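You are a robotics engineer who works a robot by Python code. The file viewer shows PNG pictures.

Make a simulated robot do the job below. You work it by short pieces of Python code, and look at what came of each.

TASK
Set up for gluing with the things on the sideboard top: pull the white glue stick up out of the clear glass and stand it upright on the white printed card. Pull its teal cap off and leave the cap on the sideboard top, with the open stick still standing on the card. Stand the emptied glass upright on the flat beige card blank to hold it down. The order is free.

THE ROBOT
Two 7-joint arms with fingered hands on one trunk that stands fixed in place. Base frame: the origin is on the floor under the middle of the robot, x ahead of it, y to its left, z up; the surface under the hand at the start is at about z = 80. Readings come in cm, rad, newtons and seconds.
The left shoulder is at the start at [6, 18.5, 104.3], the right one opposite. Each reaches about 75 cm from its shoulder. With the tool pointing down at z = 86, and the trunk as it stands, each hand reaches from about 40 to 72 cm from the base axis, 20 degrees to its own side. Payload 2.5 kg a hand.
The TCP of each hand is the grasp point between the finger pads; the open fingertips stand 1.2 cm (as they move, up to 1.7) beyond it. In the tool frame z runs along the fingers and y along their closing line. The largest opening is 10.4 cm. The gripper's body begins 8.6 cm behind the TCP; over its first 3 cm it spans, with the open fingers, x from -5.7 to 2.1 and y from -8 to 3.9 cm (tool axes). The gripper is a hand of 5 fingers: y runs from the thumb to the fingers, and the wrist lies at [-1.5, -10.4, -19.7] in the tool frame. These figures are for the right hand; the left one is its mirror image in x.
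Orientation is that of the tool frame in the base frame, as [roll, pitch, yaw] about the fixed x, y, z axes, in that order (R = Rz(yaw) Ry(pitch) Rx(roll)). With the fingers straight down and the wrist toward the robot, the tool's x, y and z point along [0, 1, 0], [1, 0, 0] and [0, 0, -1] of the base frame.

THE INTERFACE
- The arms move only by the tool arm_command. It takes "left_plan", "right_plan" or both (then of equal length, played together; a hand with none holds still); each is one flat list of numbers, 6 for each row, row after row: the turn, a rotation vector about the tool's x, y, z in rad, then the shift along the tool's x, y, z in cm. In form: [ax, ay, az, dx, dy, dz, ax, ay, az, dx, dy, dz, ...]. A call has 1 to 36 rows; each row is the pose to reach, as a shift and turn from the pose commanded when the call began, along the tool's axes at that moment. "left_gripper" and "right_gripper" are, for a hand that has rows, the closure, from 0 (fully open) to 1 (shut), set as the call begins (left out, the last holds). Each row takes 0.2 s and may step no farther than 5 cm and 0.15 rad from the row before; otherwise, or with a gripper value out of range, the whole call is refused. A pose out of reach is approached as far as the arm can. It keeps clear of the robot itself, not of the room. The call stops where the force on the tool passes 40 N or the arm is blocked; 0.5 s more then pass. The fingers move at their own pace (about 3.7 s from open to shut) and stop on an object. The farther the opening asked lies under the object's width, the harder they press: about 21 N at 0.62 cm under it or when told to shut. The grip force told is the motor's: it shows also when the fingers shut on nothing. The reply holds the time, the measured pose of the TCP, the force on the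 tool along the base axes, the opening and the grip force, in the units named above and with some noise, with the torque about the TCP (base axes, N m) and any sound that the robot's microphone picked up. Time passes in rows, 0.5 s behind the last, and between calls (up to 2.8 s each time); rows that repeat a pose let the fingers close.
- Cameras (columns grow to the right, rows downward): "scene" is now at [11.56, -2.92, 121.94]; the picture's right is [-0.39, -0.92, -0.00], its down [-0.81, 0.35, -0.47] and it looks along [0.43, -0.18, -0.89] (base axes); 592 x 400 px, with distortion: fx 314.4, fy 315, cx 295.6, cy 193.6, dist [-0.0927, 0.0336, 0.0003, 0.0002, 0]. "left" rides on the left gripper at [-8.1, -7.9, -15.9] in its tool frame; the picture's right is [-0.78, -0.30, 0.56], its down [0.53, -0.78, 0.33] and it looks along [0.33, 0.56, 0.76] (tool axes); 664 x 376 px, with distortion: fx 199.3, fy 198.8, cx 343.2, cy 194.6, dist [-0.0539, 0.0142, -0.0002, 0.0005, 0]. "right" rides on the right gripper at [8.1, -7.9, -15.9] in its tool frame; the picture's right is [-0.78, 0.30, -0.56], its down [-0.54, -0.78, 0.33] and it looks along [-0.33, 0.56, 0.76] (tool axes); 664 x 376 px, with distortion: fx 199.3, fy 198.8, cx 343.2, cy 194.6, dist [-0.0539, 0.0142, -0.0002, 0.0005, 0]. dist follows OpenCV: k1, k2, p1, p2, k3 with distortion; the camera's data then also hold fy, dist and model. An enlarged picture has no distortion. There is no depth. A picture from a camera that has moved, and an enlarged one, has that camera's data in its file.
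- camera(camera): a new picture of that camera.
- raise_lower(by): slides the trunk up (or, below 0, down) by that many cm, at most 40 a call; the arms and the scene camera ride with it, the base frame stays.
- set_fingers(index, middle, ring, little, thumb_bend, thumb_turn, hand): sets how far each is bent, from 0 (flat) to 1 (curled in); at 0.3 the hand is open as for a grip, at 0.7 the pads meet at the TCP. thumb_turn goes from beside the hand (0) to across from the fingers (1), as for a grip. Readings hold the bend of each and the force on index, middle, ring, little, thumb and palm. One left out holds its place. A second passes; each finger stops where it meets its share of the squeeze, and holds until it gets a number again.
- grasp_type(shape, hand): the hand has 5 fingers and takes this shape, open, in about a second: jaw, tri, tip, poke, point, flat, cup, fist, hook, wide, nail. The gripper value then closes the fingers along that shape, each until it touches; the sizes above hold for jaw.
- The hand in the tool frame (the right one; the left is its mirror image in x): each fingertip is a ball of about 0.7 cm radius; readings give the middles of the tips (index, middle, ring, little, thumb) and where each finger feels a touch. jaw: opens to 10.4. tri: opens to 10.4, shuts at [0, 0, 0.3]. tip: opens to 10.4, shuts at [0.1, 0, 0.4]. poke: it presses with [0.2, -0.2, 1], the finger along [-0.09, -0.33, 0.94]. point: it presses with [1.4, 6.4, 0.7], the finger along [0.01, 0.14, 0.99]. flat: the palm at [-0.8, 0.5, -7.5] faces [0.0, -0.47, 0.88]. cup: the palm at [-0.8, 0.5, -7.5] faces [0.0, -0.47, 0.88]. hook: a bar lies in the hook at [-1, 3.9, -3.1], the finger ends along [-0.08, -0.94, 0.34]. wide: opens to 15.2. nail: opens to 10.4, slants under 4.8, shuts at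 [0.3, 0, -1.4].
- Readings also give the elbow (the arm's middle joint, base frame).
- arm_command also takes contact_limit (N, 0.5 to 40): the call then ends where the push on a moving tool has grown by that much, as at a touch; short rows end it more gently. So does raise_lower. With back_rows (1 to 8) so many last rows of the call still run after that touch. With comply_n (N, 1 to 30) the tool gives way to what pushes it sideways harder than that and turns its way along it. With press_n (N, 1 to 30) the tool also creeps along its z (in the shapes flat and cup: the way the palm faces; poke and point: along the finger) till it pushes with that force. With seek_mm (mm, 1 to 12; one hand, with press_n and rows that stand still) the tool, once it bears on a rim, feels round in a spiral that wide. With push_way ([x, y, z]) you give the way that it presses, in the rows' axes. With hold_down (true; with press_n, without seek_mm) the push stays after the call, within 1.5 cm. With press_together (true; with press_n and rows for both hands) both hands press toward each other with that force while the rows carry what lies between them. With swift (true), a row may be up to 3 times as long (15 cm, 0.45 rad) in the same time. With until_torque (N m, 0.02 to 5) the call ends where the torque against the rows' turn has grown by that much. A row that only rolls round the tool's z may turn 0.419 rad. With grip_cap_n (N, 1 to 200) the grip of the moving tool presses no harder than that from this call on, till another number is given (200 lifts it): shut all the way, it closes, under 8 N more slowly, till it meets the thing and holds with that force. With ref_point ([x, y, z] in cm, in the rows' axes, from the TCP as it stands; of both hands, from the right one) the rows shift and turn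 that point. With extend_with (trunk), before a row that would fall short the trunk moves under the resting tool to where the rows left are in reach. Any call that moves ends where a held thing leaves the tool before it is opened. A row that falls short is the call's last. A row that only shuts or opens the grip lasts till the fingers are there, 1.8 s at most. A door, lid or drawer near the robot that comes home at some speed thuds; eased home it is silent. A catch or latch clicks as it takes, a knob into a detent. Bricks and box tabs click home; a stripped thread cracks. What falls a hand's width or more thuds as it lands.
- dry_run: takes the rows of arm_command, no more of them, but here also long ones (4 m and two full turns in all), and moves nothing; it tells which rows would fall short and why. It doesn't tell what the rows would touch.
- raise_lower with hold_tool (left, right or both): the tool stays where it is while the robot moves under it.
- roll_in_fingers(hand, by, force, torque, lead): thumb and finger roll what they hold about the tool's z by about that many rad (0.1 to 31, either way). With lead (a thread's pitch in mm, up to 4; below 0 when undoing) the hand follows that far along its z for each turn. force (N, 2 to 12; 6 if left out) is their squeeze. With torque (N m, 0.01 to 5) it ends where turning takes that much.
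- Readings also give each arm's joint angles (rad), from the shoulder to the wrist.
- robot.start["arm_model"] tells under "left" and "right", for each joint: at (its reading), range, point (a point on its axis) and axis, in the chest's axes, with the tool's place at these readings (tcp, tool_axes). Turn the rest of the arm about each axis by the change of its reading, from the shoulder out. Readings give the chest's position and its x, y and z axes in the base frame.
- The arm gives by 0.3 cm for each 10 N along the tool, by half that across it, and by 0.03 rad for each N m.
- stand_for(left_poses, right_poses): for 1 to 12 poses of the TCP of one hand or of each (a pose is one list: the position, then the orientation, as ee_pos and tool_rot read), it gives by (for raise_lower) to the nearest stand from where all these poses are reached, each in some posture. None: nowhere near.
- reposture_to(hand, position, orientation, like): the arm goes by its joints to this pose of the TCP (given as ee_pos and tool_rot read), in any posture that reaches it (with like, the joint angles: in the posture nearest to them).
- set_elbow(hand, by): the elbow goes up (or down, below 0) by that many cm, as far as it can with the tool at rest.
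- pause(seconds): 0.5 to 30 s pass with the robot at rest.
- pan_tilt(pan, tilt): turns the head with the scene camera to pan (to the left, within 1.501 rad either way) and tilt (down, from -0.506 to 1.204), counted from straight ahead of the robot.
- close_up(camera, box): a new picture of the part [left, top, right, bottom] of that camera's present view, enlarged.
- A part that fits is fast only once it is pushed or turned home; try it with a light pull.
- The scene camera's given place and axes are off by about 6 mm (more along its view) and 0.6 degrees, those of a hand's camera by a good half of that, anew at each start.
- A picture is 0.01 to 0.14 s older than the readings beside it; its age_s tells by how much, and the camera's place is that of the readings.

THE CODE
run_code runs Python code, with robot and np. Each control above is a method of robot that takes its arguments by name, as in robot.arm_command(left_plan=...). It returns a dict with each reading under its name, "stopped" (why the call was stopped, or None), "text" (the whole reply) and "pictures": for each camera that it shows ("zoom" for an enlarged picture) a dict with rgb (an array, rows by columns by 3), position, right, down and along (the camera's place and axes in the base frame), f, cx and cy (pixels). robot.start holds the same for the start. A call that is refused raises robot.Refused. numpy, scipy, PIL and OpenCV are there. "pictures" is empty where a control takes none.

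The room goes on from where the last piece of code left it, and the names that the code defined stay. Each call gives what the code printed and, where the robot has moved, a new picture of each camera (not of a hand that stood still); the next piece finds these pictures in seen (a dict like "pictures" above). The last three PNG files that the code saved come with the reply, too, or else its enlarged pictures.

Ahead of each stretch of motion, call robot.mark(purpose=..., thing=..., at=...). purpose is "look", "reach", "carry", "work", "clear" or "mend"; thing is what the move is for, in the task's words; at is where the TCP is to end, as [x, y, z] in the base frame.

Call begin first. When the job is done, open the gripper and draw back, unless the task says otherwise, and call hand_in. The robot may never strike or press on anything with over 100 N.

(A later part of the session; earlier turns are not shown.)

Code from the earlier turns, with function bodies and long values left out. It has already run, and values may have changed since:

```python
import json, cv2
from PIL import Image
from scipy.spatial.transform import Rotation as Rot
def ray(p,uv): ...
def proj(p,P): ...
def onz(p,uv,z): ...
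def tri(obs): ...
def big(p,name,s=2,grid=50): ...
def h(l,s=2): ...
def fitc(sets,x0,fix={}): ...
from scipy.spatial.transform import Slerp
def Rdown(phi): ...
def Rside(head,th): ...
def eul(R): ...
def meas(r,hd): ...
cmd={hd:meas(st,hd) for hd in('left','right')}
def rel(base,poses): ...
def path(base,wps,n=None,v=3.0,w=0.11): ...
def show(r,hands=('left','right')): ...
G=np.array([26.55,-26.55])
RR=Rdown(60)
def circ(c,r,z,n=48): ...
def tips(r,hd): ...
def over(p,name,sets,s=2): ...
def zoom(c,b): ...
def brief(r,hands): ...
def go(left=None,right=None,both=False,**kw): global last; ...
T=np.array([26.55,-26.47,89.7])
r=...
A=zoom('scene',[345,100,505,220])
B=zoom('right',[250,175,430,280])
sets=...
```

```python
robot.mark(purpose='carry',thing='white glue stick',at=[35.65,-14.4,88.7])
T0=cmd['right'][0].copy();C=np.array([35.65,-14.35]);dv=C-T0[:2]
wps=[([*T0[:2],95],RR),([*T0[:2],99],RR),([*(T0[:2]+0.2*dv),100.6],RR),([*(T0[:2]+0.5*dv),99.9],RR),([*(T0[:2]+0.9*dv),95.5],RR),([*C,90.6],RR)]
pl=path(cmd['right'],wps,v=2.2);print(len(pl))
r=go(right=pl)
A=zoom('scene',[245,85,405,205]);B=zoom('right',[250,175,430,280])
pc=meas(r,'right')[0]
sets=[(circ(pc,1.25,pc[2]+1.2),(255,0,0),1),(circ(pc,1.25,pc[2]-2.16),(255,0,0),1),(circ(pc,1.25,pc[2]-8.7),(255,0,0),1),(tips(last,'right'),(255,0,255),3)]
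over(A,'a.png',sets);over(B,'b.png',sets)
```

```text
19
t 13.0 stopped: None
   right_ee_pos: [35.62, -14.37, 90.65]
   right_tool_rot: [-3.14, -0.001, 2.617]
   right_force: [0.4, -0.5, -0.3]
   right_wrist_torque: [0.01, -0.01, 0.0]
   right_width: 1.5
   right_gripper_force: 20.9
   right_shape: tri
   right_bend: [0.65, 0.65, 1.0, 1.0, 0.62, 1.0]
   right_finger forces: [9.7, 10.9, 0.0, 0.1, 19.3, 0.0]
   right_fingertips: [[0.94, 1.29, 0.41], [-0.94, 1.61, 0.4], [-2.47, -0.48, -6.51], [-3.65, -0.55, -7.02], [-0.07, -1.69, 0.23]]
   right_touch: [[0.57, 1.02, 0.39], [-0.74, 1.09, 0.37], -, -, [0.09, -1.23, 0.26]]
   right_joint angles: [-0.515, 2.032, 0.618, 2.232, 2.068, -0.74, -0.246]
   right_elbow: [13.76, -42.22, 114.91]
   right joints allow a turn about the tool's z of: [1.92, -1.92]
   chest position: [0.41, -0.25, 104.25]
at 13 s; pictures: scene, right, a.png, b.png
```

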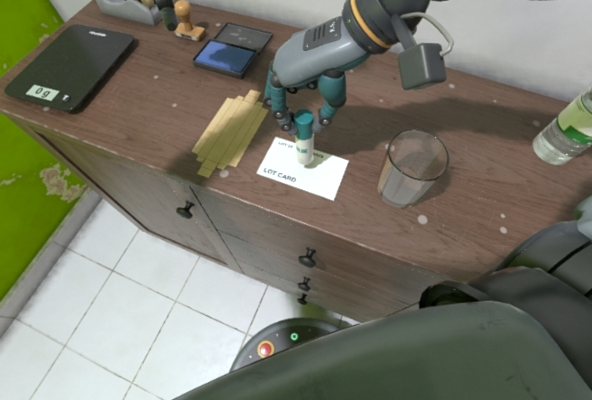

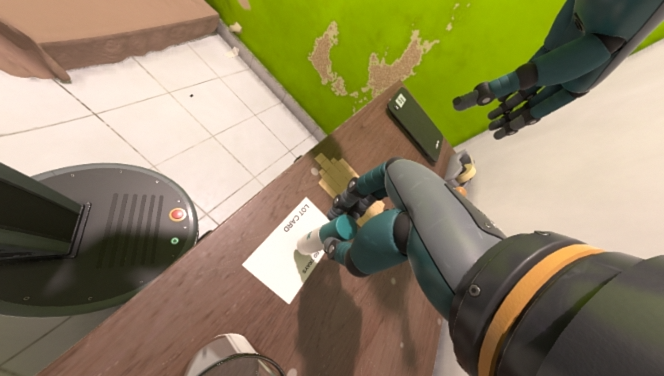

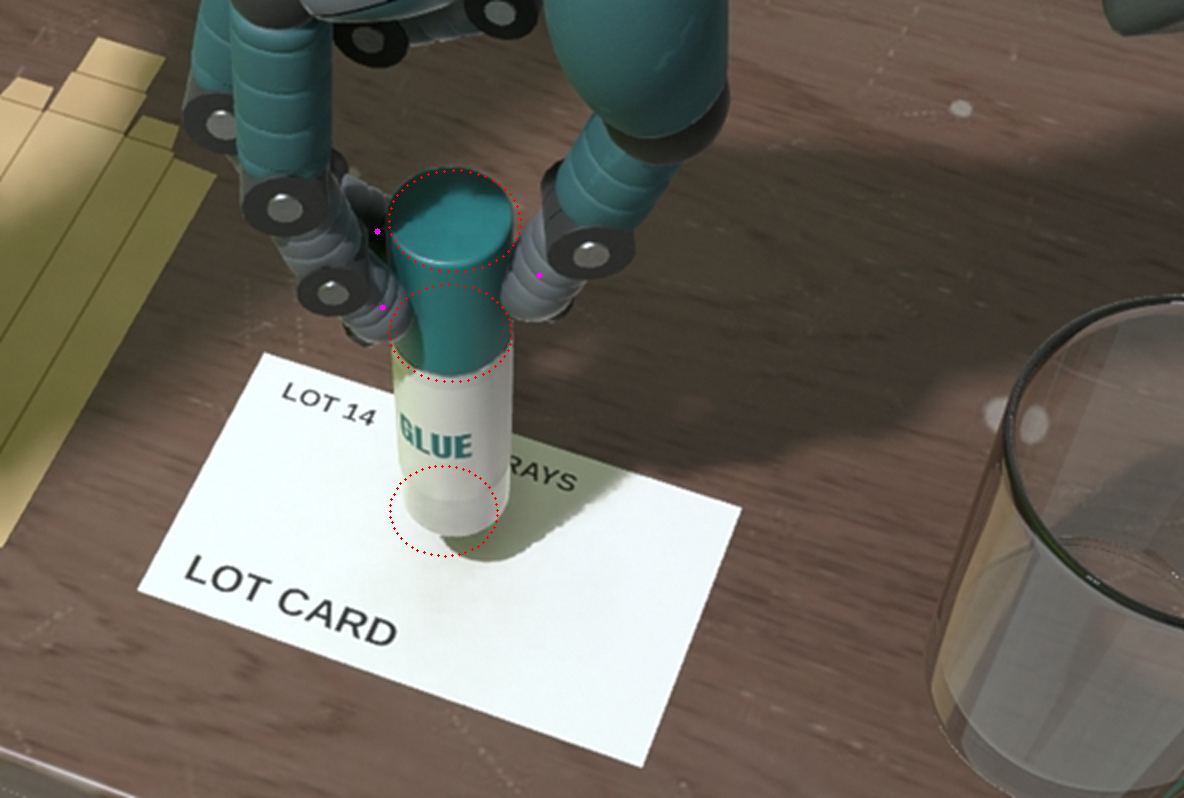

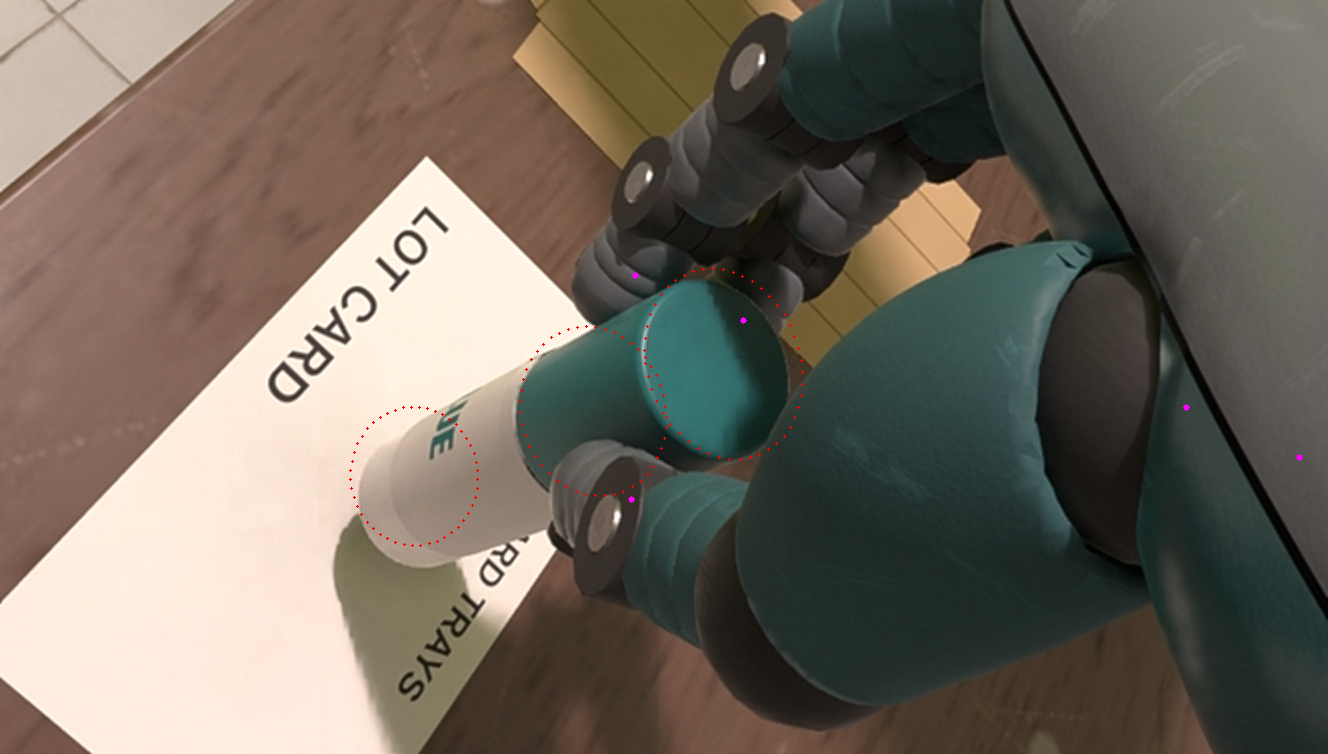

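```python
topS=h([(452,166),(410,181),(388,216),(405,254),(450,268),(497,252),(515,216),(495,180)])
topR=h([(700,279),(660,300),(639,355),(660,425),(725,460),(772,437),(789,385),(760,310)])
botS=h([(403,490),(412,515),(432,530),(457,536),(487,527),(505,508)])
botR=h([(358,495),(366,463),(366,532),(390,558),(425,568)])
t_=fitc([(A,topS),(B,topR)],[35.6,-14.4,91.8,1.25]);print(t_)
b_=fitc([(A,botS),(B,botR)],[35.6,-14.4,82,1.25]);print(b_)
for z in(81.7,82,82.3,82.6):
    print(z,fitc([(A,botS)],[35.6,-14.4,82,1.25],{2:z,3:1.25}),fitc([(B,botR)],[35.6,-14.4,82,1.25],{2:z,3:1.25}))
for z in(91.6,91.85,92.1):
    print(z,fitc([(A,topS)],[35.6,-14.4,82,1.25],{2:z}),fitc([(B,topR)],[35.6,-14.4,82,1.25],{2:z}))
Lz=zoom('left',[470,266,664,376])
```

```text
(array([ 35.682, -14.41 ,  91.728,   1.217]), np.float64(0.17934912933416558))
(array([ 35.599, -14.756,  82.669,   1.321]), np.float64(0.15936980296858372))
81.7 (array([ 36.16 , -14.936,  81.7  ,   1.25 ]), np.float64(0.018604778188722193)) (array([ 35.836, -14.757,  81.7  ,   1.25 ]), np.float64(0.010247399260766343))
82 (array([ 35.987, -14.852,  82.   ,   1.25 ]), np.float64(0.020814131719489204)) (array([ 35.717, -14.779,  82.   ,   1.25 ]), np.float64(0.005621956984921628))
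82.3 (array([ 35.814, -14.769,  82.3  ,   1.25 ]), np.float64(0.023069741387406584)) (array([ 35.599, -14.8  ,  82.3  ,   1.25 ]), np.float64(0.006819511762275798))
82.6 (array([ 35.641, -14.685,  82.6  ,   1.25 ]), np.float64(0.026879271300100926)) (array([ 35.48 , -14.822,  82.6  ,   1.25 ]), np.float64(0.010458298484312234))
91.6 (array([ 35.918, -14.445,  91.6  ,   1.242]), np.float64(0.04251227445207939)) (array([ 35.63 , -14.411,  91.6  ,   1.194]), np.float64(0.017532802745609644))
91.85 (array([ 35.717, -14.349,  91.85 ,   1.232]), np.float64(0.04216143115964566)) (array([ 35.445, -14.459,  91.85 ,   1.174]), np.float64(0.01723668935200684))
92.1 (array([ 35.517, -14.254,  92.1  ,   1.222]), np.float64(0.041810166222731926)) (array([ 35.261, -14.508,  92.1  ,   1.153]), np.float64(0.016941028049483053))
at 13 s; pictures: 032_zoom.png
```

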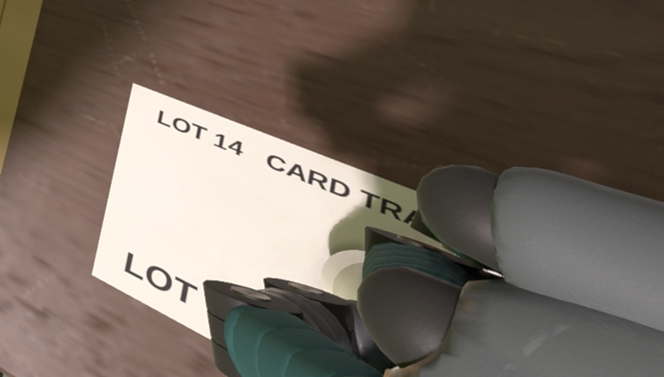

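```python
botL=[(321,272),(326,259),(340,251),(356,249),(324,287)]
for z in(81.7,82,82.3,82.6): print(z,fitc([(Lz,botL)],[35.6,-14.6,82,1.25],{2:z,3:1.25}))
d=np.array([0.2,-0.4,-9.8]);d/=np.linalg.norm(d)
RC=Rot.from_rotvec(np.cross(d,[0,0,-1])).as_matrix()@RR
sl=Slerp([0,1],Rot.from_matrix([RR,RC]))
zs=[90.25,89.85,89.5,89.25,89.05,88.9,88.78,88.66,88.54,88.42,88.3,88.18,88.06,87.94]
pl=[([35.65,-14.4,z],sl(min(1,(i+1)/4)).as_matrix()) for i,z in enumerate(zs)]
r=go(right=pl,contact_limit=2.0)
```

```text
81.7 (array([ 35.656, -14.78 ,  81.7  ,   1.25 ]), np.float64(0.015872190556251553))
82 (array([ 35.725, -14.755,  82.   ,   1.25 ]), np.float64(0.017287040888641414))
82.3 (array([ 35.793, -14.729,  82.3  ,   1.25 ]), np.float64(0.01866822948440472))
82.6 (array([ 35.862, -14.704,  82.6  ,   1.25 ]), np.float64(0.020016876604850076))
t 15.8 stopped: stopped in row 11 (right hand): the force on the tool changed by as much as was asked; the commanded pose now lies on the row's line, as far along as the tool got
   right_ee_pos: [35.64, -14.44, 88.45]
   right_tool_rot: [3.116, -0.035, 2.618]
   right_force: [-1.0, 0.3, 1.0]
   right_wrist_torque: [0.0, -0.01, 0.01]
   right_width: 1.51
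   right_gripper_force: 21.3
   right_shape: tri
   right_bend: [0.66, 0.65, 1.0, 1.0, 0.62, 1.0]
   right_finger forces: [10.0, 11.0, 0.1, 0.0, 20.4, 0.1]
   right_fingertips: [[0.9, 1.15, 0.43], [-0.92, 1.42, 0.31], [-2.47, -0.48, -6.51], [-3.65, -0.55, -7.02], [0.11, -1.75, 0.19]]
   right_touch: [[0.64, 0.95, 0.4], [-0.66, 1.15, 0.38], -, -, [0.04, -1.21, 0.27]]
   right_joint angles: [-0.583, 1.998, 0.59, 2.231, 2.051, -0.682, -0.291]
   right_elbow: [14.14, -42.74, 113.6]
   right joints allow a turn about the tool's z of: [0.349, -1.92]
   chest position: [0.39, -0.25, 104.25]
   stopped in row 11 (right hand): the force on the tool changed by as much as was asked; the commanded pose now lies on the row's line, as far along as the tool got
at 16 s; pictures: scene, right
```

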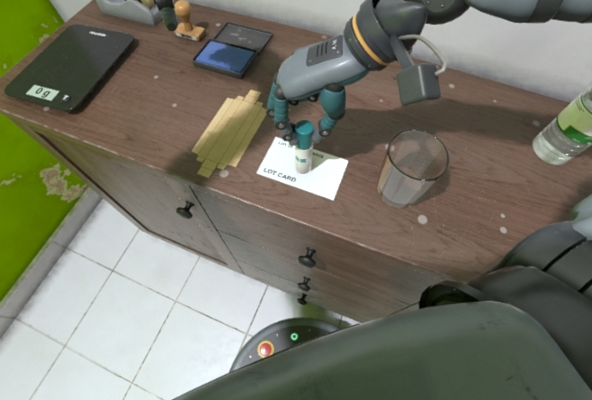

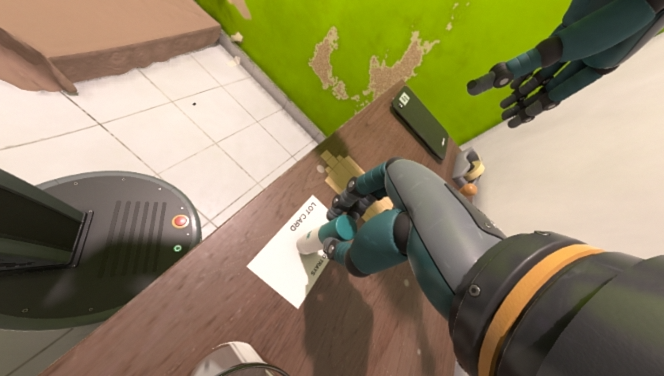

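```python
cmd['right']=(np.array([35.65,-14.4,88.45]),RC)
RL=Rside(-120,25);hd_=np.array([np.cos(np.radians(-120)),np.sin(np.radians(-120)),0])
SP=np.array([35.58,-14.43]);TL=np.array([*SP,84.2])-0.3*hd_
cmd['left']=meas(last,'left')
sl=Slerp([0,1],Rot.from_matrix([cmd['left'][1],RL]))
wps=[(TL-13*RL[:,2]+[1.2,0,1.2],sl(0.88).as_matrix()),(TL-8*RL[:,2],RL),(TL-4*RL[:,2],RL)]
pl=path(cmd['left'],wps,v=2.5);print(len(pl))
dr=robot.dry_run(left_plan=rel(cmd['left'],pl+[(TL,RL)]))['text'];print(dr)
if 'every row is in reach' in dr:
    robot.mark(purpose='reach',thing='white glue stick',at=[float(x) for x in TL])
    robot.grasp_type(shape='tri',hand='left')
    r=go(left=pl,left_gripper=0.5,both=True)
    A=zoom('scene',[215,85,385,215]);B=zoom('right',[250,175,430,280]);Lz=zoom('left',[260,170,460,300])
    sets=[(circ(SP,1.25,89.65),(255,0,0),1),(circ(SP,1.25,86.3),(255,0,0),1),(circ(SP,1.25,80.03),(255,0,0),1),(tips(last,'left'),(255,0,255),3)]
    over(A,'a.png',sets);over(B,'b.png',sets);over(Lz,'c.png',sets)
```

```text
19
every row is in reach
left fingertips at the last pose, as now bent (base frame): [[40.4, -17.5, 84.7], [40.8, -17.0, 83.1], [41.4, -16.2, 81.7], [42.4, -14.0, 81.2], [30.4, -11.4, 84.2]]
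t 21.5 stopped: None
   left_ee_pos: [37.46, -10.99, 85.83]
   left_tool_rot: [3.135, 1.129, 1.043]
   left_force: [0.1, 0.2, 0.0]
   left_wrist_torque: [0.03, 0.01, -0.01]
   left_width: 5.15
   left_gripper_force: 0.1
   left_shape: tri
   left_bend: [0.5, 0.5, 0.95, 0.96, 0.51, 1.0]
   left_finger forces: [0.0, 0.0, 0.0, 0.1, 0.0, 0.1]
   left_fingertips: [[-0.89, 3.34, 0.43], [0.87, 3.31, 0.37], [2.49, -0.62, -5.5], [3.61, -0.79, -6.25], [-0.06, -3.35, 0.35]]
   left_joint angles: [0.705, 0.508, -0.904, 1.876, 1.44, -0.761, 0.728]
   left_elbow: [22.88, 30.22, 86.79]
   right_ee_pos: [35.64, -14.43, 88.45]
   right_tool_rot: [3.116, -0.035, 2.618]
   right_force: [-0.3, -0.2, 1.4]
   right_wrist_torque: [0.01, 0.0, -0.02]
   right_width: 1.47
   right_gripper_force: 20.7
   right_shape: tri
   right_bend: [0.66, 0.65, 1.0, 1.0, 0.62, 1.0]
   right_finger forces: [11.0, 11.4, 0.0, 0.0, 19.6, 0.0]
   right_fingertips: [[0.82, 1.23, 0.41], [-0.92, 1.42, 0.31], [-2.47, -0.48, -6.51], [-3.65, -0.55, -7.02], [0.06, -1.64, 0.3]]
   right_touch: [[0.61, 0.99, 0.33], [-0.74, 1.09, 0.46], -, -, [0.01, -1.24, 0.33]]
   right_joint angles: [-0.585, 1.997, 0.592, 2.227, 2.054, -0.684, -0.297]
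   right_elbow: [14.14, -42.74, 113.6]
   left joints allow a turn about the tool's z of: [1.92, -2.793]
   chest position: [0.3, -0.11, 104.19]
at 22 s; pictures: scene, left, a.png, b.png, c.png
```

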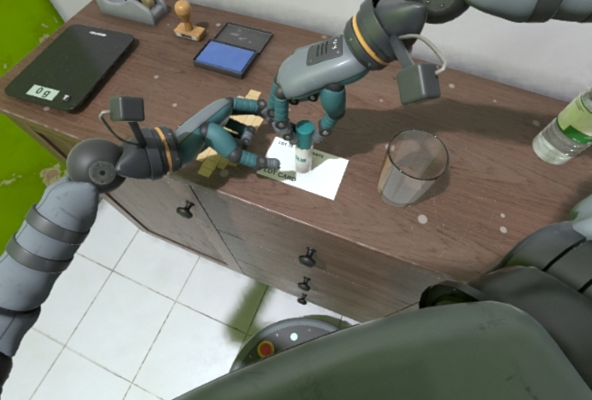

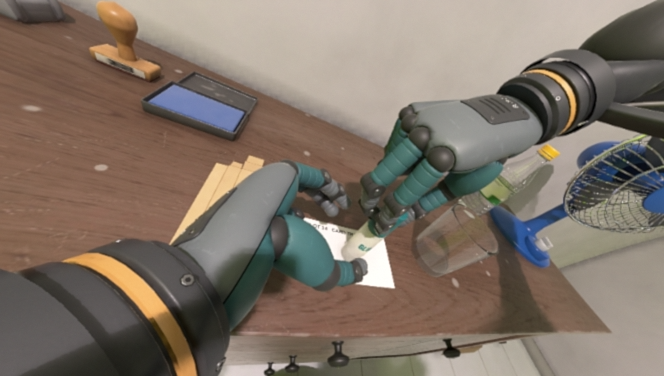

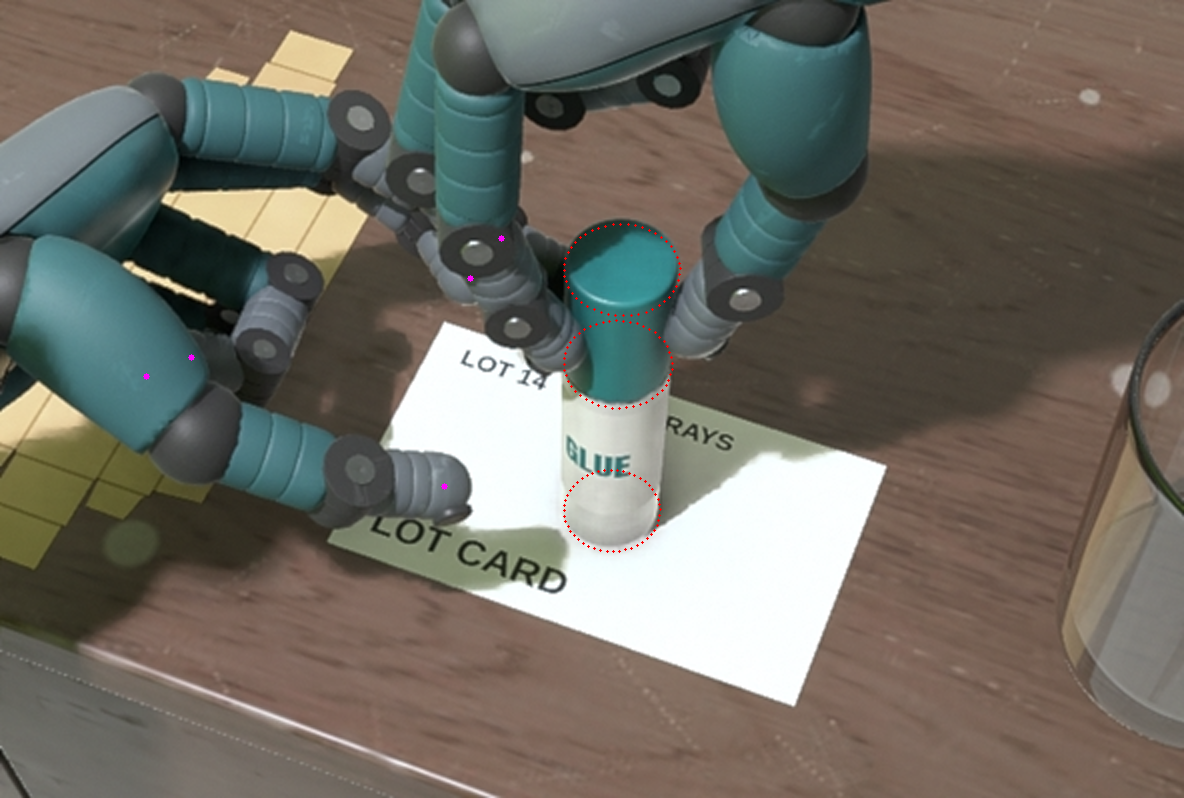

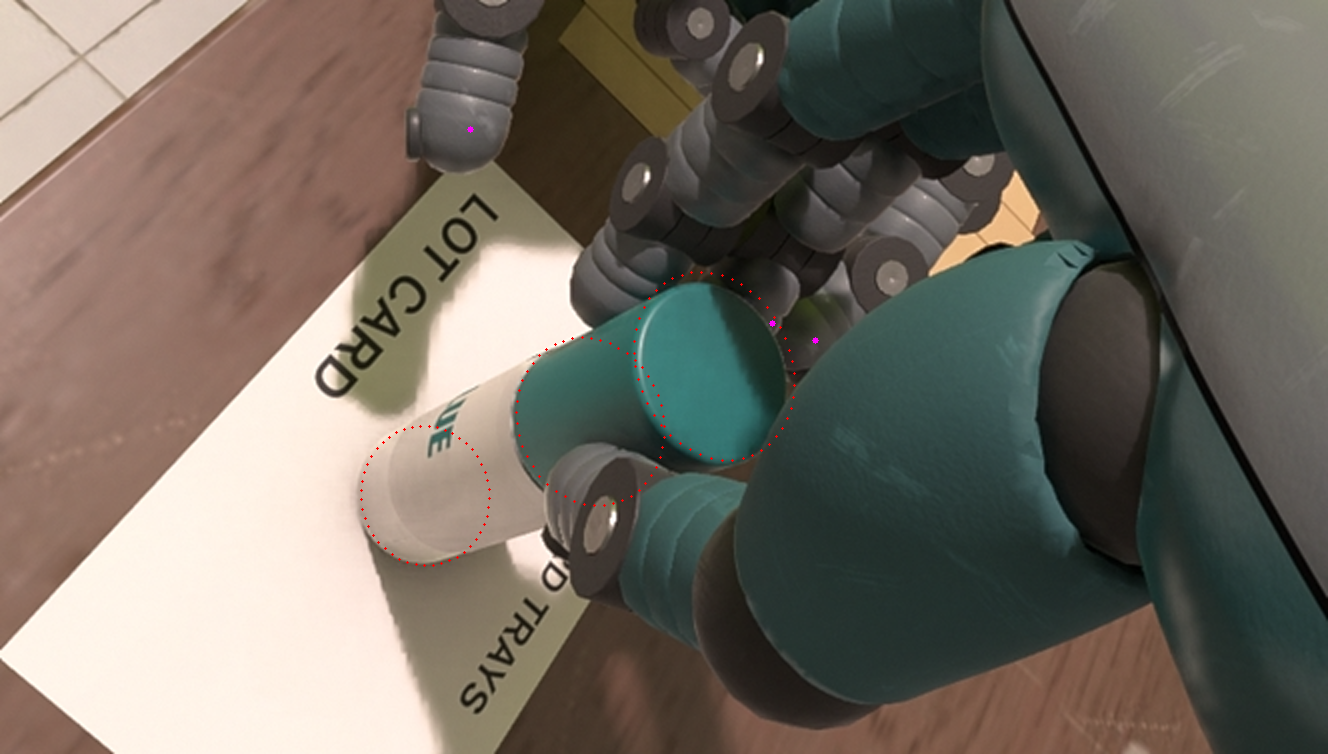

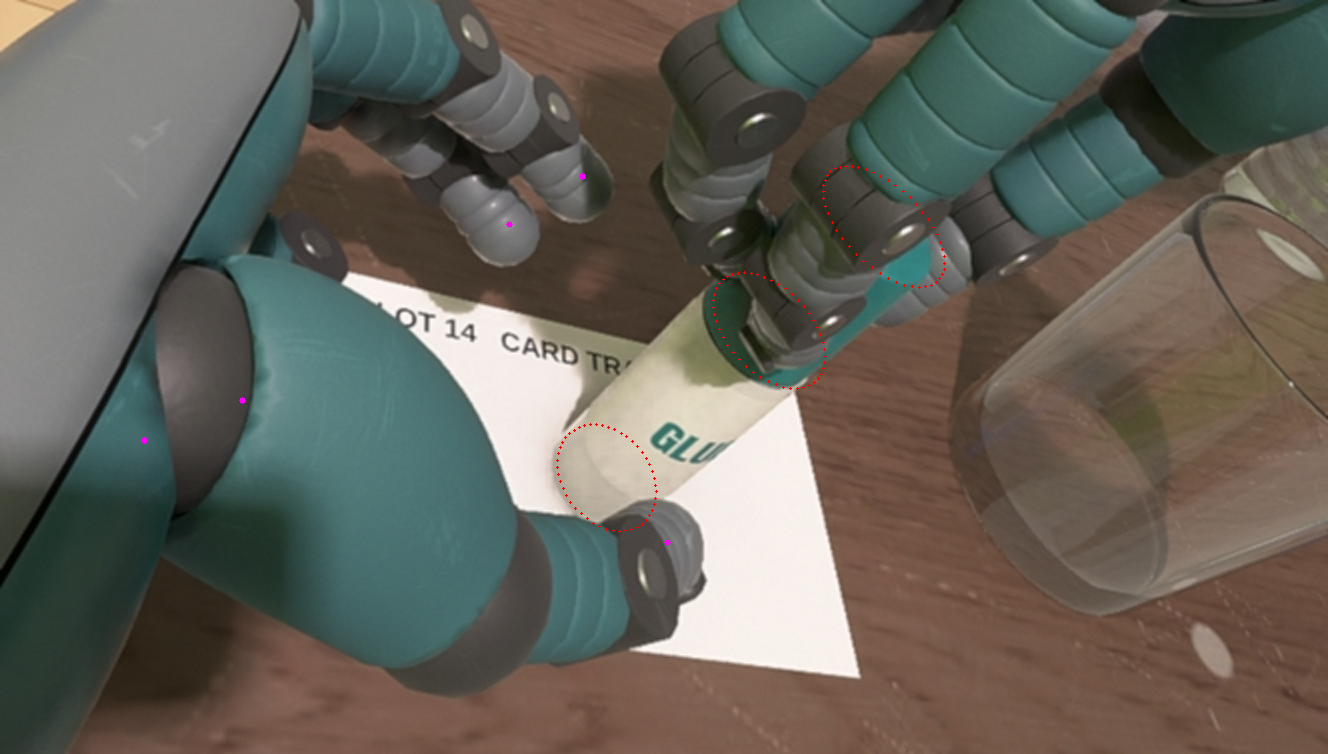

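```python
Lp=seen['left']
print('fan base',onz(Lp,(520,238),80),onz(Lp,(545,265),80),onz(Lp,(492,210),80),'fan head',[onz(Lp,(615,190),z) for z in(95,100,105)])
TL2=TL+[0.15,0,0.05]
r=go(left=path(cmd['left'],[(TL2,RL)],n=6),left_gripper=0.6,contact_limit=4)
if not r['stopped']:
    r=go(left=[(TL2,RL)]*3,left_gripper=1.0,both=True)
A=zoom('scene',[215,85,385,215]);Lz=zoom('left',[260,170,460,300])
sets=[(circ(SP,1.25,89.65),(255,0,0),1),(circ(SP,1.25,86.3),(255,0,0),1),(circ(SP,1.25,80.03),(255,0,0),1),(tips(last,'left'),(255,0,255),3)]
over(A,'a.png',sets);over(Lz,'c.png',sets)
```

```text
fan base [  3.205 -67.729  80.   ] [ -5.013 -64.553  80.   ] [ 13.86  -69.858  80.   ] fan head [array([104.188, 148.896,  95.   ]), array([ 34.487,  -1.182, 100.   ]), array([ -35.214, -151.26 ,  105.   ])]
t 23.5 stopped: None
   left_ee_pos: [35.87, -14.3, 84.34]
   left_tool_rot: [3.138, 1.136, 1.046]
   left_force: [-0.3, -0.2, -0.1]
   left_wrist_torque: [-0.02, -0.01, 0.01]
   left_width: 4.13
   left_gripper_force: 0.0
   left_shape: tri
   left_bend: [0.54, 0.54, 0.95, 0.96, 0.54, 1.0]
   left_finger forces: [0.0, 0.0, 0.1, 0.1, 0.0, 0.0]
   left_fingertips: [[-0.89, 2.65, 0.4], [0.92, 2.82, 0.4], [2.49, -0.62, -5.5], [3.55, -0.82, -6.11], [-0.03, -2.84, 0.35]]
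   left_joint angles: [0.667, 0.429, -0.965, 1.876, 1.295, -0.717, 0.805]
   left_elbow: [22.68, 28.31, 85.24]
   left joints allow a turn about the tool's z of: [2.094, -2.793]
   chest position: [0.29, -0.14, 104.19]
t 25.6 stopped: None
   left_ee_pos: [35.91, -14.27, 84.33]
   left_tool_rot: [3.138, 1.136, 1.046]
   left_force: [1.9, -1.2, 0.0]
   left_mean force: [0.84, -0.44, -0.03]
   left_wrist_torque: [0.0, -0.03, -0.02]
   left_width: 1.89
   left_gripper_force: 20.9
   left_shape: tri
   left_bend: [0.62, 0.63, 1.0, 1.0, 0.62, 1.0]
   left_finger forces: [9.6, 10.1, 0.1, 0.1, 18.5, 0.0]
   left_fingertips: [[-0.88, 1.69, 0.4], [1.04, 1.59, 0.33], [2.52, -0.69, -6.27], [3.63, -0.73, -6.79], [-0.02, -1.71, 0.16]]
   left_touch: [[-0.84, 1.28, 0.29], [0.83, 1.24, 0.46], -, -, [-0.07, -1.17, 0.32]]
   left_joint angles: [0.668, 0.429, -0.965, 1.876, 1.295, -0.717, 0.805]
   left_elbow: [22.52, 28.23, 85.1]
   right_ee_pos: [35.63, -14.43, 88.46]
   right_tool_rot: [3.116, -0.035, 2.618]
   right_force: [-0.4, 0.4, 2.4]
   right_mean force: [-0.54, 0.49, 1.34]
   right_wrist_torque: [0.01, 0.04, 0.02]
   right_width: 1.47
   right_gripper_force: 21.3
   right_shape: tri
   right_bend: [0.66, 0.65, 1.0, 1.0, 0.62, 1.0]
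   right_finger forces: [11.9, 10.9, 0.0, 0.0, 19.5, 0.0]
   right_fingertips: [[0.82, 1.23, 0.41], [-0.92, 1.42, 0.31], [-2.47, -0.48, -6.51], [-3.65, -0.55, -7.02], [0.06, -1.64, 0.3]]
   right_touch: [[0.61, 1.0, 0.39], [-0.62, 1.05, 0.38], -, -, [0.04, -1.32, 0.31]]
   right_joint angles: [-0.585, 1.998, 0.593, 2.227, 2.054, -0.684, -0.297]
   right_elbow: [14.14, -42.74, 113.6]
   left joints allow a turn about the tool's z of: [2.094, -2.793]
   chest position: [0.31, -0.13, 104.19]
at 26 s; pictures: scene, left, a.png, c.png
```

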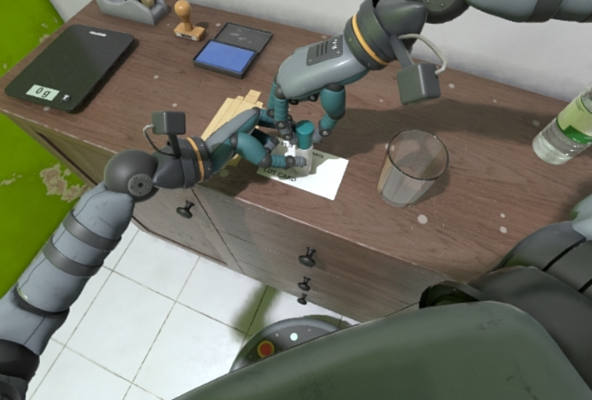

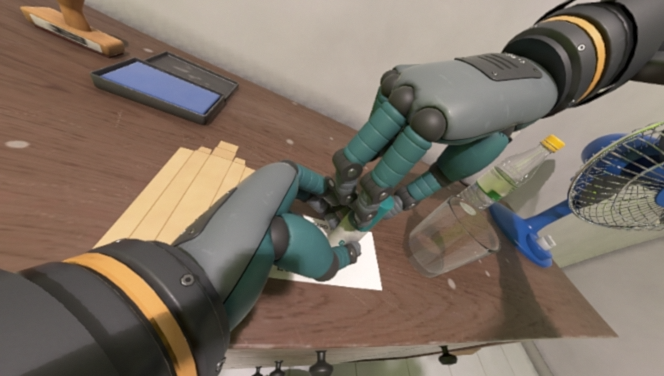

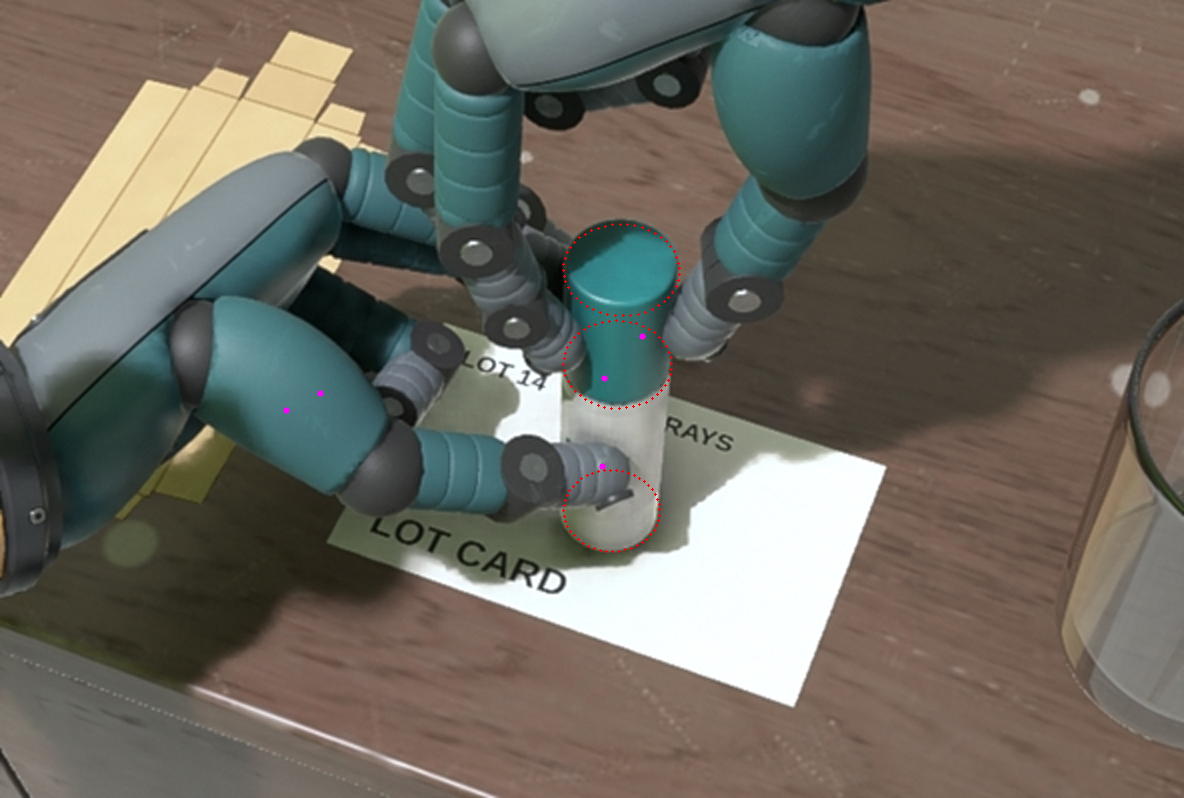

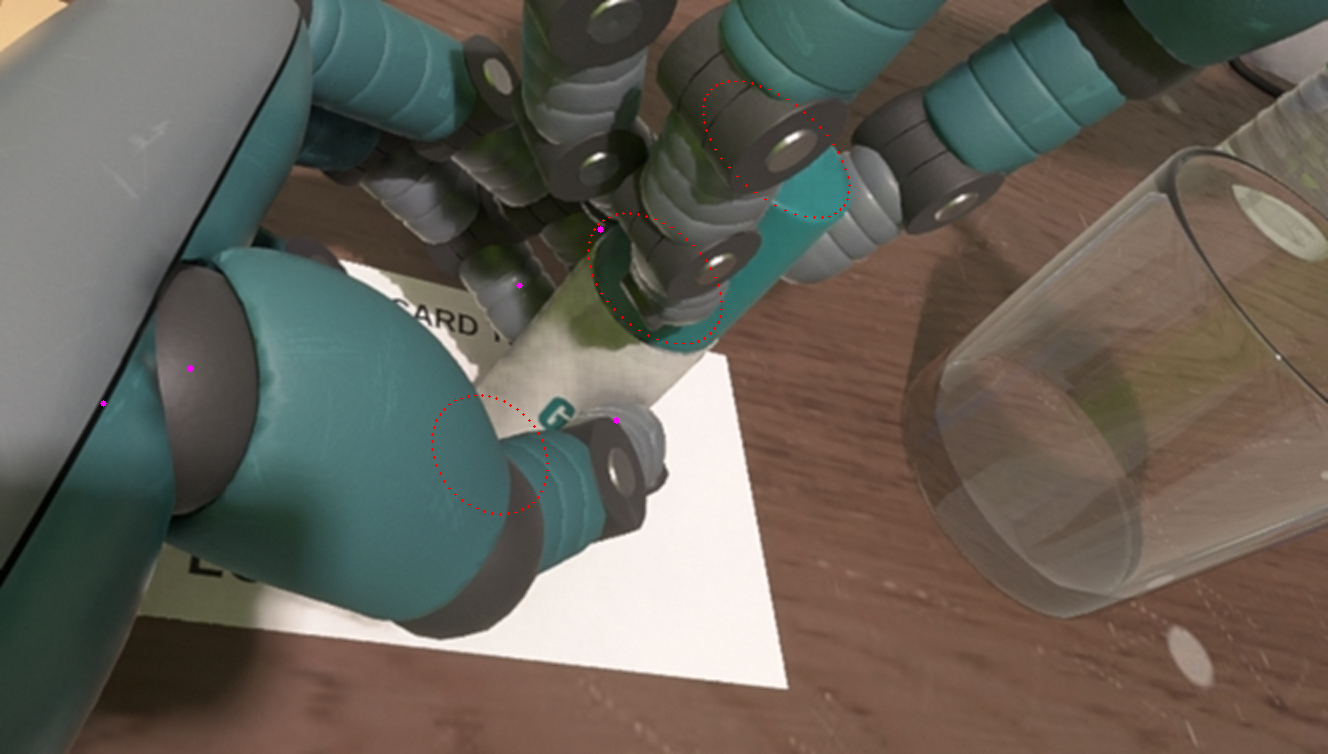

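```python
robot.mark(purpose='work',thing='teal cap',at=[35.65,-14.4,93.5])
dz=np.cumsum([0.1,0.15,0.15,0.15,0.15,0.2,0.2,0.25,0.3,0.35])
r=go(right=[([35.65,-14.4,88.45+d],RC) for d in dz],both=True)
A=zoom('scene',[215,85,385,215]);Lz=zoom('left',[260,150,460,280]);B=zoom('right',[250,175,430,280])
over(A,'a.png',sets);over(B,'b.png',sets);over(Lz,'c.png',sets)
```

```text
t 28.1 stopped: None
   left_ee_pos: [35.91, -14.3, 84.3]
   left_tool_rot: [-3.141, 1.136, 1.05]
   left_force: [-0.4, 0.1, 0.4]
   left_wrist_torque: [-0.01, 0.01, 0.01]
   left_width: 1.82
   left_gripper_force: 20.9
   left_shape: tri
   left_bend: [0.63, 0.63, 1.0, 1.0, 0.62, 1.0]
   left_finger forces: [9.2, 10.4, 0.1, 0.1, 19.7, 0.1]
   left_fingertips: [[-0.88, 1.69, 0.4], [0.91, 1.7, 0.36], [2.52, -0.36, -6.6], [3.81, -0.66, -7.14], [0.02, -1.65, 0.28]]
   left_touch: [[-0.83, 1.21, 0.41], [0.78, 1.16, 0.54], -, -, [0.02, -1.21, 0.35]]
   left_joint angles: [0.668, 0.429, -0.965, 1.876, 1.295, -0.717, 0.806]
   left_elbow: [22.54, 28.38, 85.14]
   right_ee_pos: [35.61, -14.58, 90.49]
   right_tool_rot: [3.116, -0.035, 2.617]
   right_force: [-0.3, 0.3, 0.4]
   right_wrist_torque: [0.02, -0.02, 0.02]
   right_width: 1.46
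   right_gripper_force: 20.6
   right_shape: tri
   right_bend: [0.66, 0.65, 1.0, 1.0, 0.62, 1.0]
   right_finger forces: [11.5, 10.6, 0.0, 0.0, 19.1, 0.0]
   right_fingertips: [[0.82, 1.23, 0.41], [-0.92, 1.42, 0.31], [-2.47, -0.48, -6.51], [-3.65, -0.55, -7.02], [0.06, -1.64, 0.3]]
   right_touch: [[0.65, 1.07, 0.42], [-0.61, 1.05, 0.39], -, -, [0.1, -1.33, 0.28]]
   right_joint angles: [-0.534, 1.993, 0.625, 2.215, 2.107, -0.747, -0.295]
   right_elbow: [13.27, -42.57, 113.78]
   right joints allow a turn about the tool's z of: [2.094, -1.92]
   chest position: [0.31, -0.13, 104.19]
   heard: pop
at 28 s; pictures: scene, right, a.png, b.png, c.png
```

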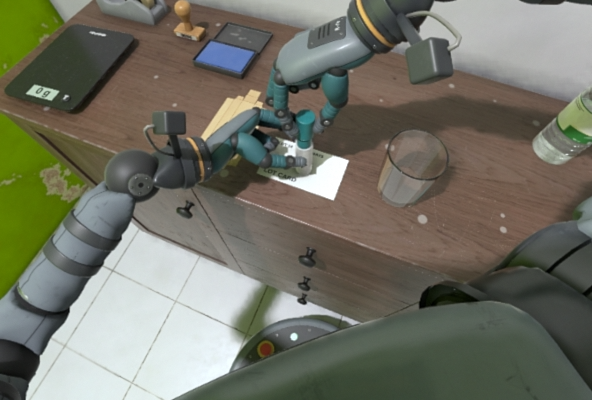

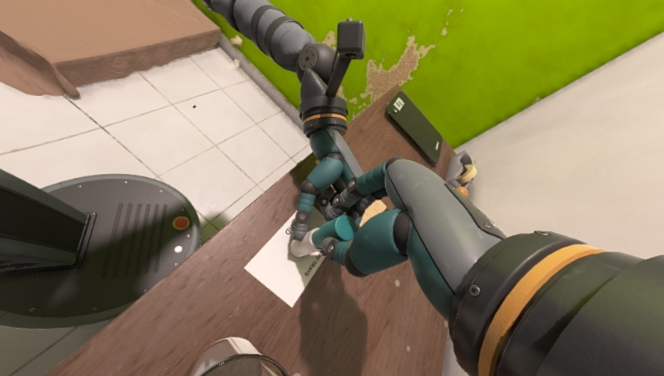

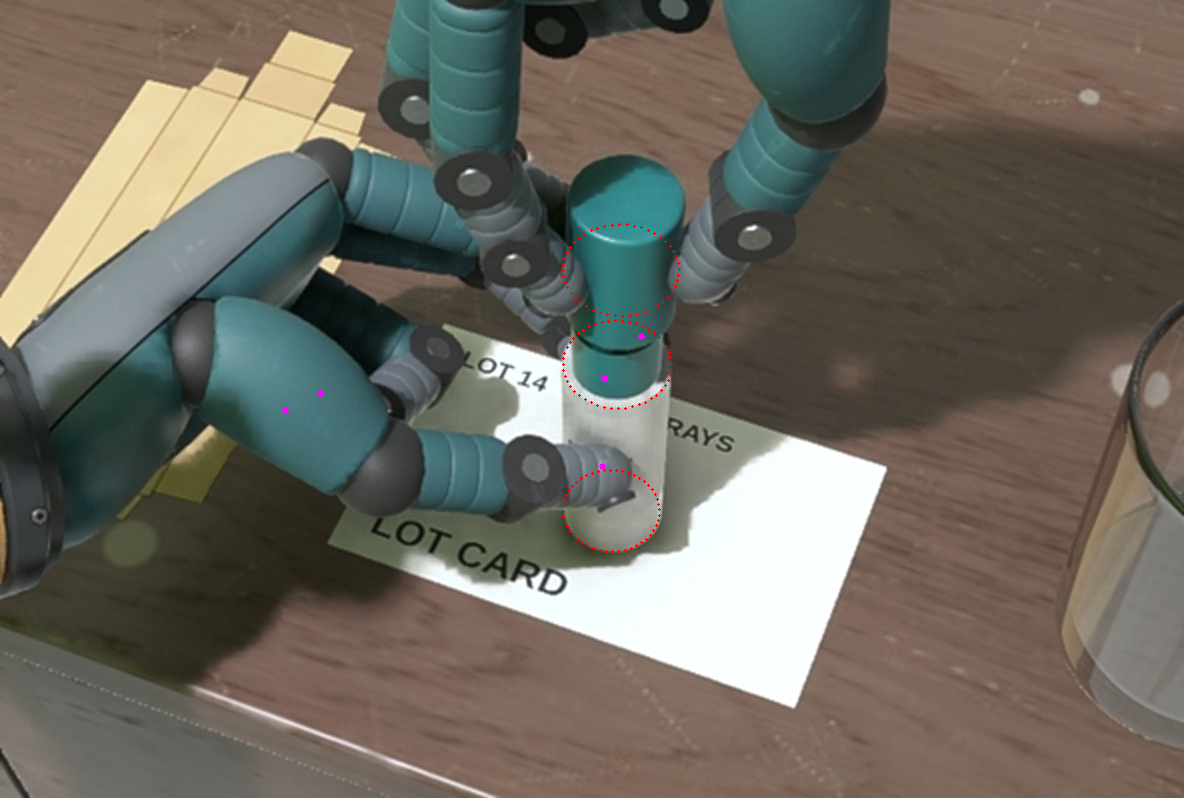

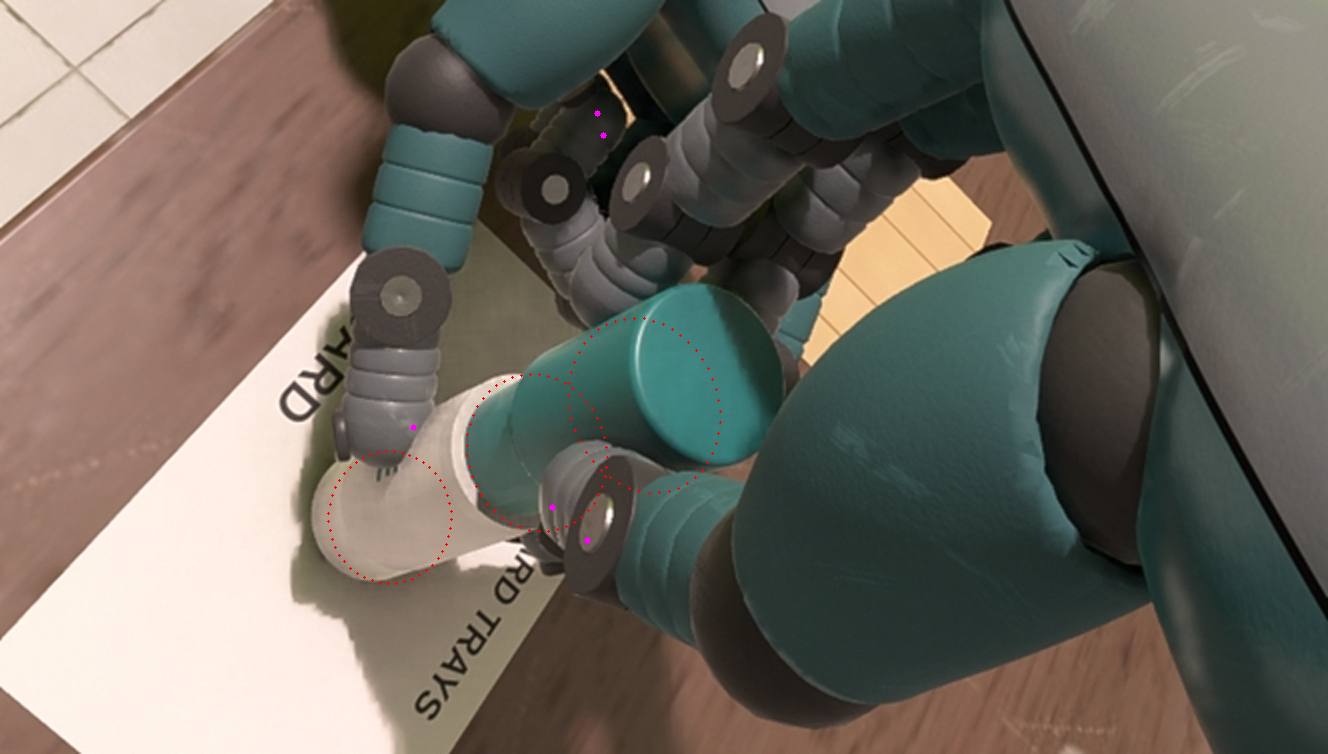

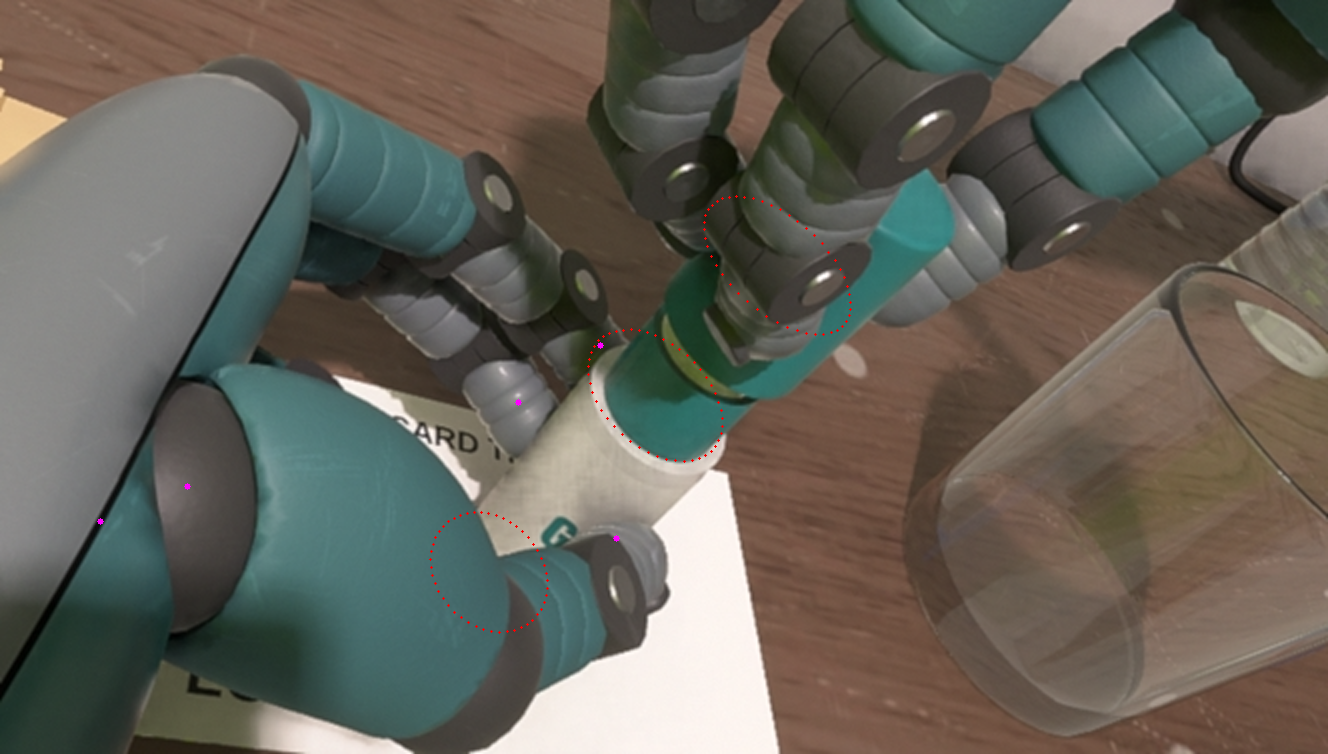

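```python
CP=np.array([38.8,-26.8])
robot.mark(purpose='carry',thing='teal cap',at=[38.8,-26.8,82.15])
P0=np.array([35.65,-14.4]);dv=CP-P0
wps=[([*P0,92.4],RC),([*(P0+0.12*dv),93.4],RC),([*(P0+0.42*dv),92.3],RC),([*(P0+0.88*dv),86.8],RC),([*CP,83.0],RC)]
pl=path(cmd['right'],wps,v=2.0);print(len(pl))
r=go(right=pl)
if not r['stopped']:
    r=go(right=[([*CP,z],RC) for z in(82.7,82.5,82.35,82.23,82.11,81.99,81.87,81.75,81.63,81.5)],contact_limit=2.0,both=True)
A=zoom('scene',[260,70,430,200]);Lz=zoom('left',[280,140,480,270]);B=zoom('right',[250,175,430,280])
sets=[(circ(SP,1.25,86.3),(255,0,0),1),(circ(SP,1.25,80.03),(255,0,0),1),(circ(CP,1.25,80),(255,0,0),1),(circ(CP,1.25,83.35),(255,0,0),1)]
over(A,'a.png',sets);over(B,'b.png',sets);over(Lz,'c.png',sets)
```

```text
14
t 31.3 stopped: None
   right_ee_pos: [38.89, -26.95, 83.05]
   right_tool_rot: [3.117, -0.034, 2.616]
   right_force: [0.7, 0.1, 0.3]
   right_wrist_torque: [-0.01, 0.04, -0.02]
   right_width: 1.46
   right_gripper_force: 21.3
   right_shape: tri
   right_bend: [0.66, 0.65, 1.0, 1.0, 0.62, 1.0]
   right_finger forces: [11.2, 11.0, 0.1, 0.0, 19.3, 0.0]
   right_fingertips: [[0.82, 1.23, 0.41], [-0.92, 1.42, 0.31], [-2.47, -0.48, -6.51], [-3.65, -0.55, -7.02], [0.06, -1.64, 0.3]]
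   right_touch: [[0.66, 0.87, 0.33], [-0.68, 1.02, 0.38], -, -, [0.09, -1.31, 0.34]]
   right_joint angles: [-0.691, 1.749, 0.525, 1.864, 2.194, -0.895, -0.89]
   right_elbow: [10.97, -44.85, 107.68]
   right joints allow a turn about the tool's z of: [3.316, -2.443]
   chest position: [0.37, -0.12, 104.3]
t 33.2 stopped: stopped in row 7 (right hand): the force on the tool changed by as much as was asked; the commanded pose now lies on the row's line, as far along as the tool got
   left_ee_pos: [35.91, -14.31, 84.3]
   left_tool_rot: [3.138, 1.136, 1.046]
   left_force: [-0.6, -0.3, -0.9]
   left_wrist_torque: [0.0, -0.02, -0.03]
   left_width: 1.88
   left_gripper_force: 20.8
   left_shape: tri
   left_bend: [0.62, 0.63, 1.0, 1.0, 0.62, 1.0]
   left_finger forces: [9.9, 10.5, 0.0, 0.0, 20.3, 0.1]
   left_fingertips: [[-0.88, 1.69, 0.4], [0.91, 1.7, 0.36], [2.52, -0.36, -6.6], [3.81, -0.66, -7.14], [-0.07, -1.77, 0.19]]
   left_touch: [[-0.97, 1.27, 0.22], [0.87, 1.24, 0.46], -, -, [-0.04, -1.29, 0.25]]
   left_joint angles: [0.667, 0.429, -0.965, 1.876, 1.297, -0.717, 0.805]
   left_elbow: [22.73, 28.49, 84.97]
   right_ee_pos: [38.83, -26.94, 82.13]
   right_tool_rot: [3.117, -0.034, 2.616]
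   right_force: [-0.7, -0.1, 1.4]
   right_wrist_torque: [0.03, -0.03, -0.02]
   right_width: 1.47
   right_gripper_force: 20.9
   right_shape: tri
   right_bend: [0.66, 0.65, 1.0, 1.0, 0.62, 1.0]
   right_finger forces: [11.1, 11.3, 0.0, 0.1, 19.5, 0.0]
   right_fingertips: [[0.82, 1.23, 0.41], [-0.92, 1.42, 0.31], [-2.47, -0.48, -6.51], [-3.65, -0.55, -7.02], [0.06, -1.64, 0.3]]
   right_touch: [[0.67, 0.89, 0.37], [-0.63, 1.02, 0.43], -, -, [0.11, -1.34, 0.27]]
   right_joint angles: [-0.717, 1.756, 0.518, 1.861, 2.201, -0.867, -0.909]
   right_elbow: [11.06, -45.08, 107.49]
   right joints allow a turn about the tool's z of: [3.316, -2.443]
   chest position: [0.36, -0.12, 104.3]
   stopped in row 7 (right hand): the force on the tool changed by as much as was asked; the commanded pose now lies on the row's line, as far along as the tool got
at 33 s; pictures: scene, right, a.png, b.png, c.png
```

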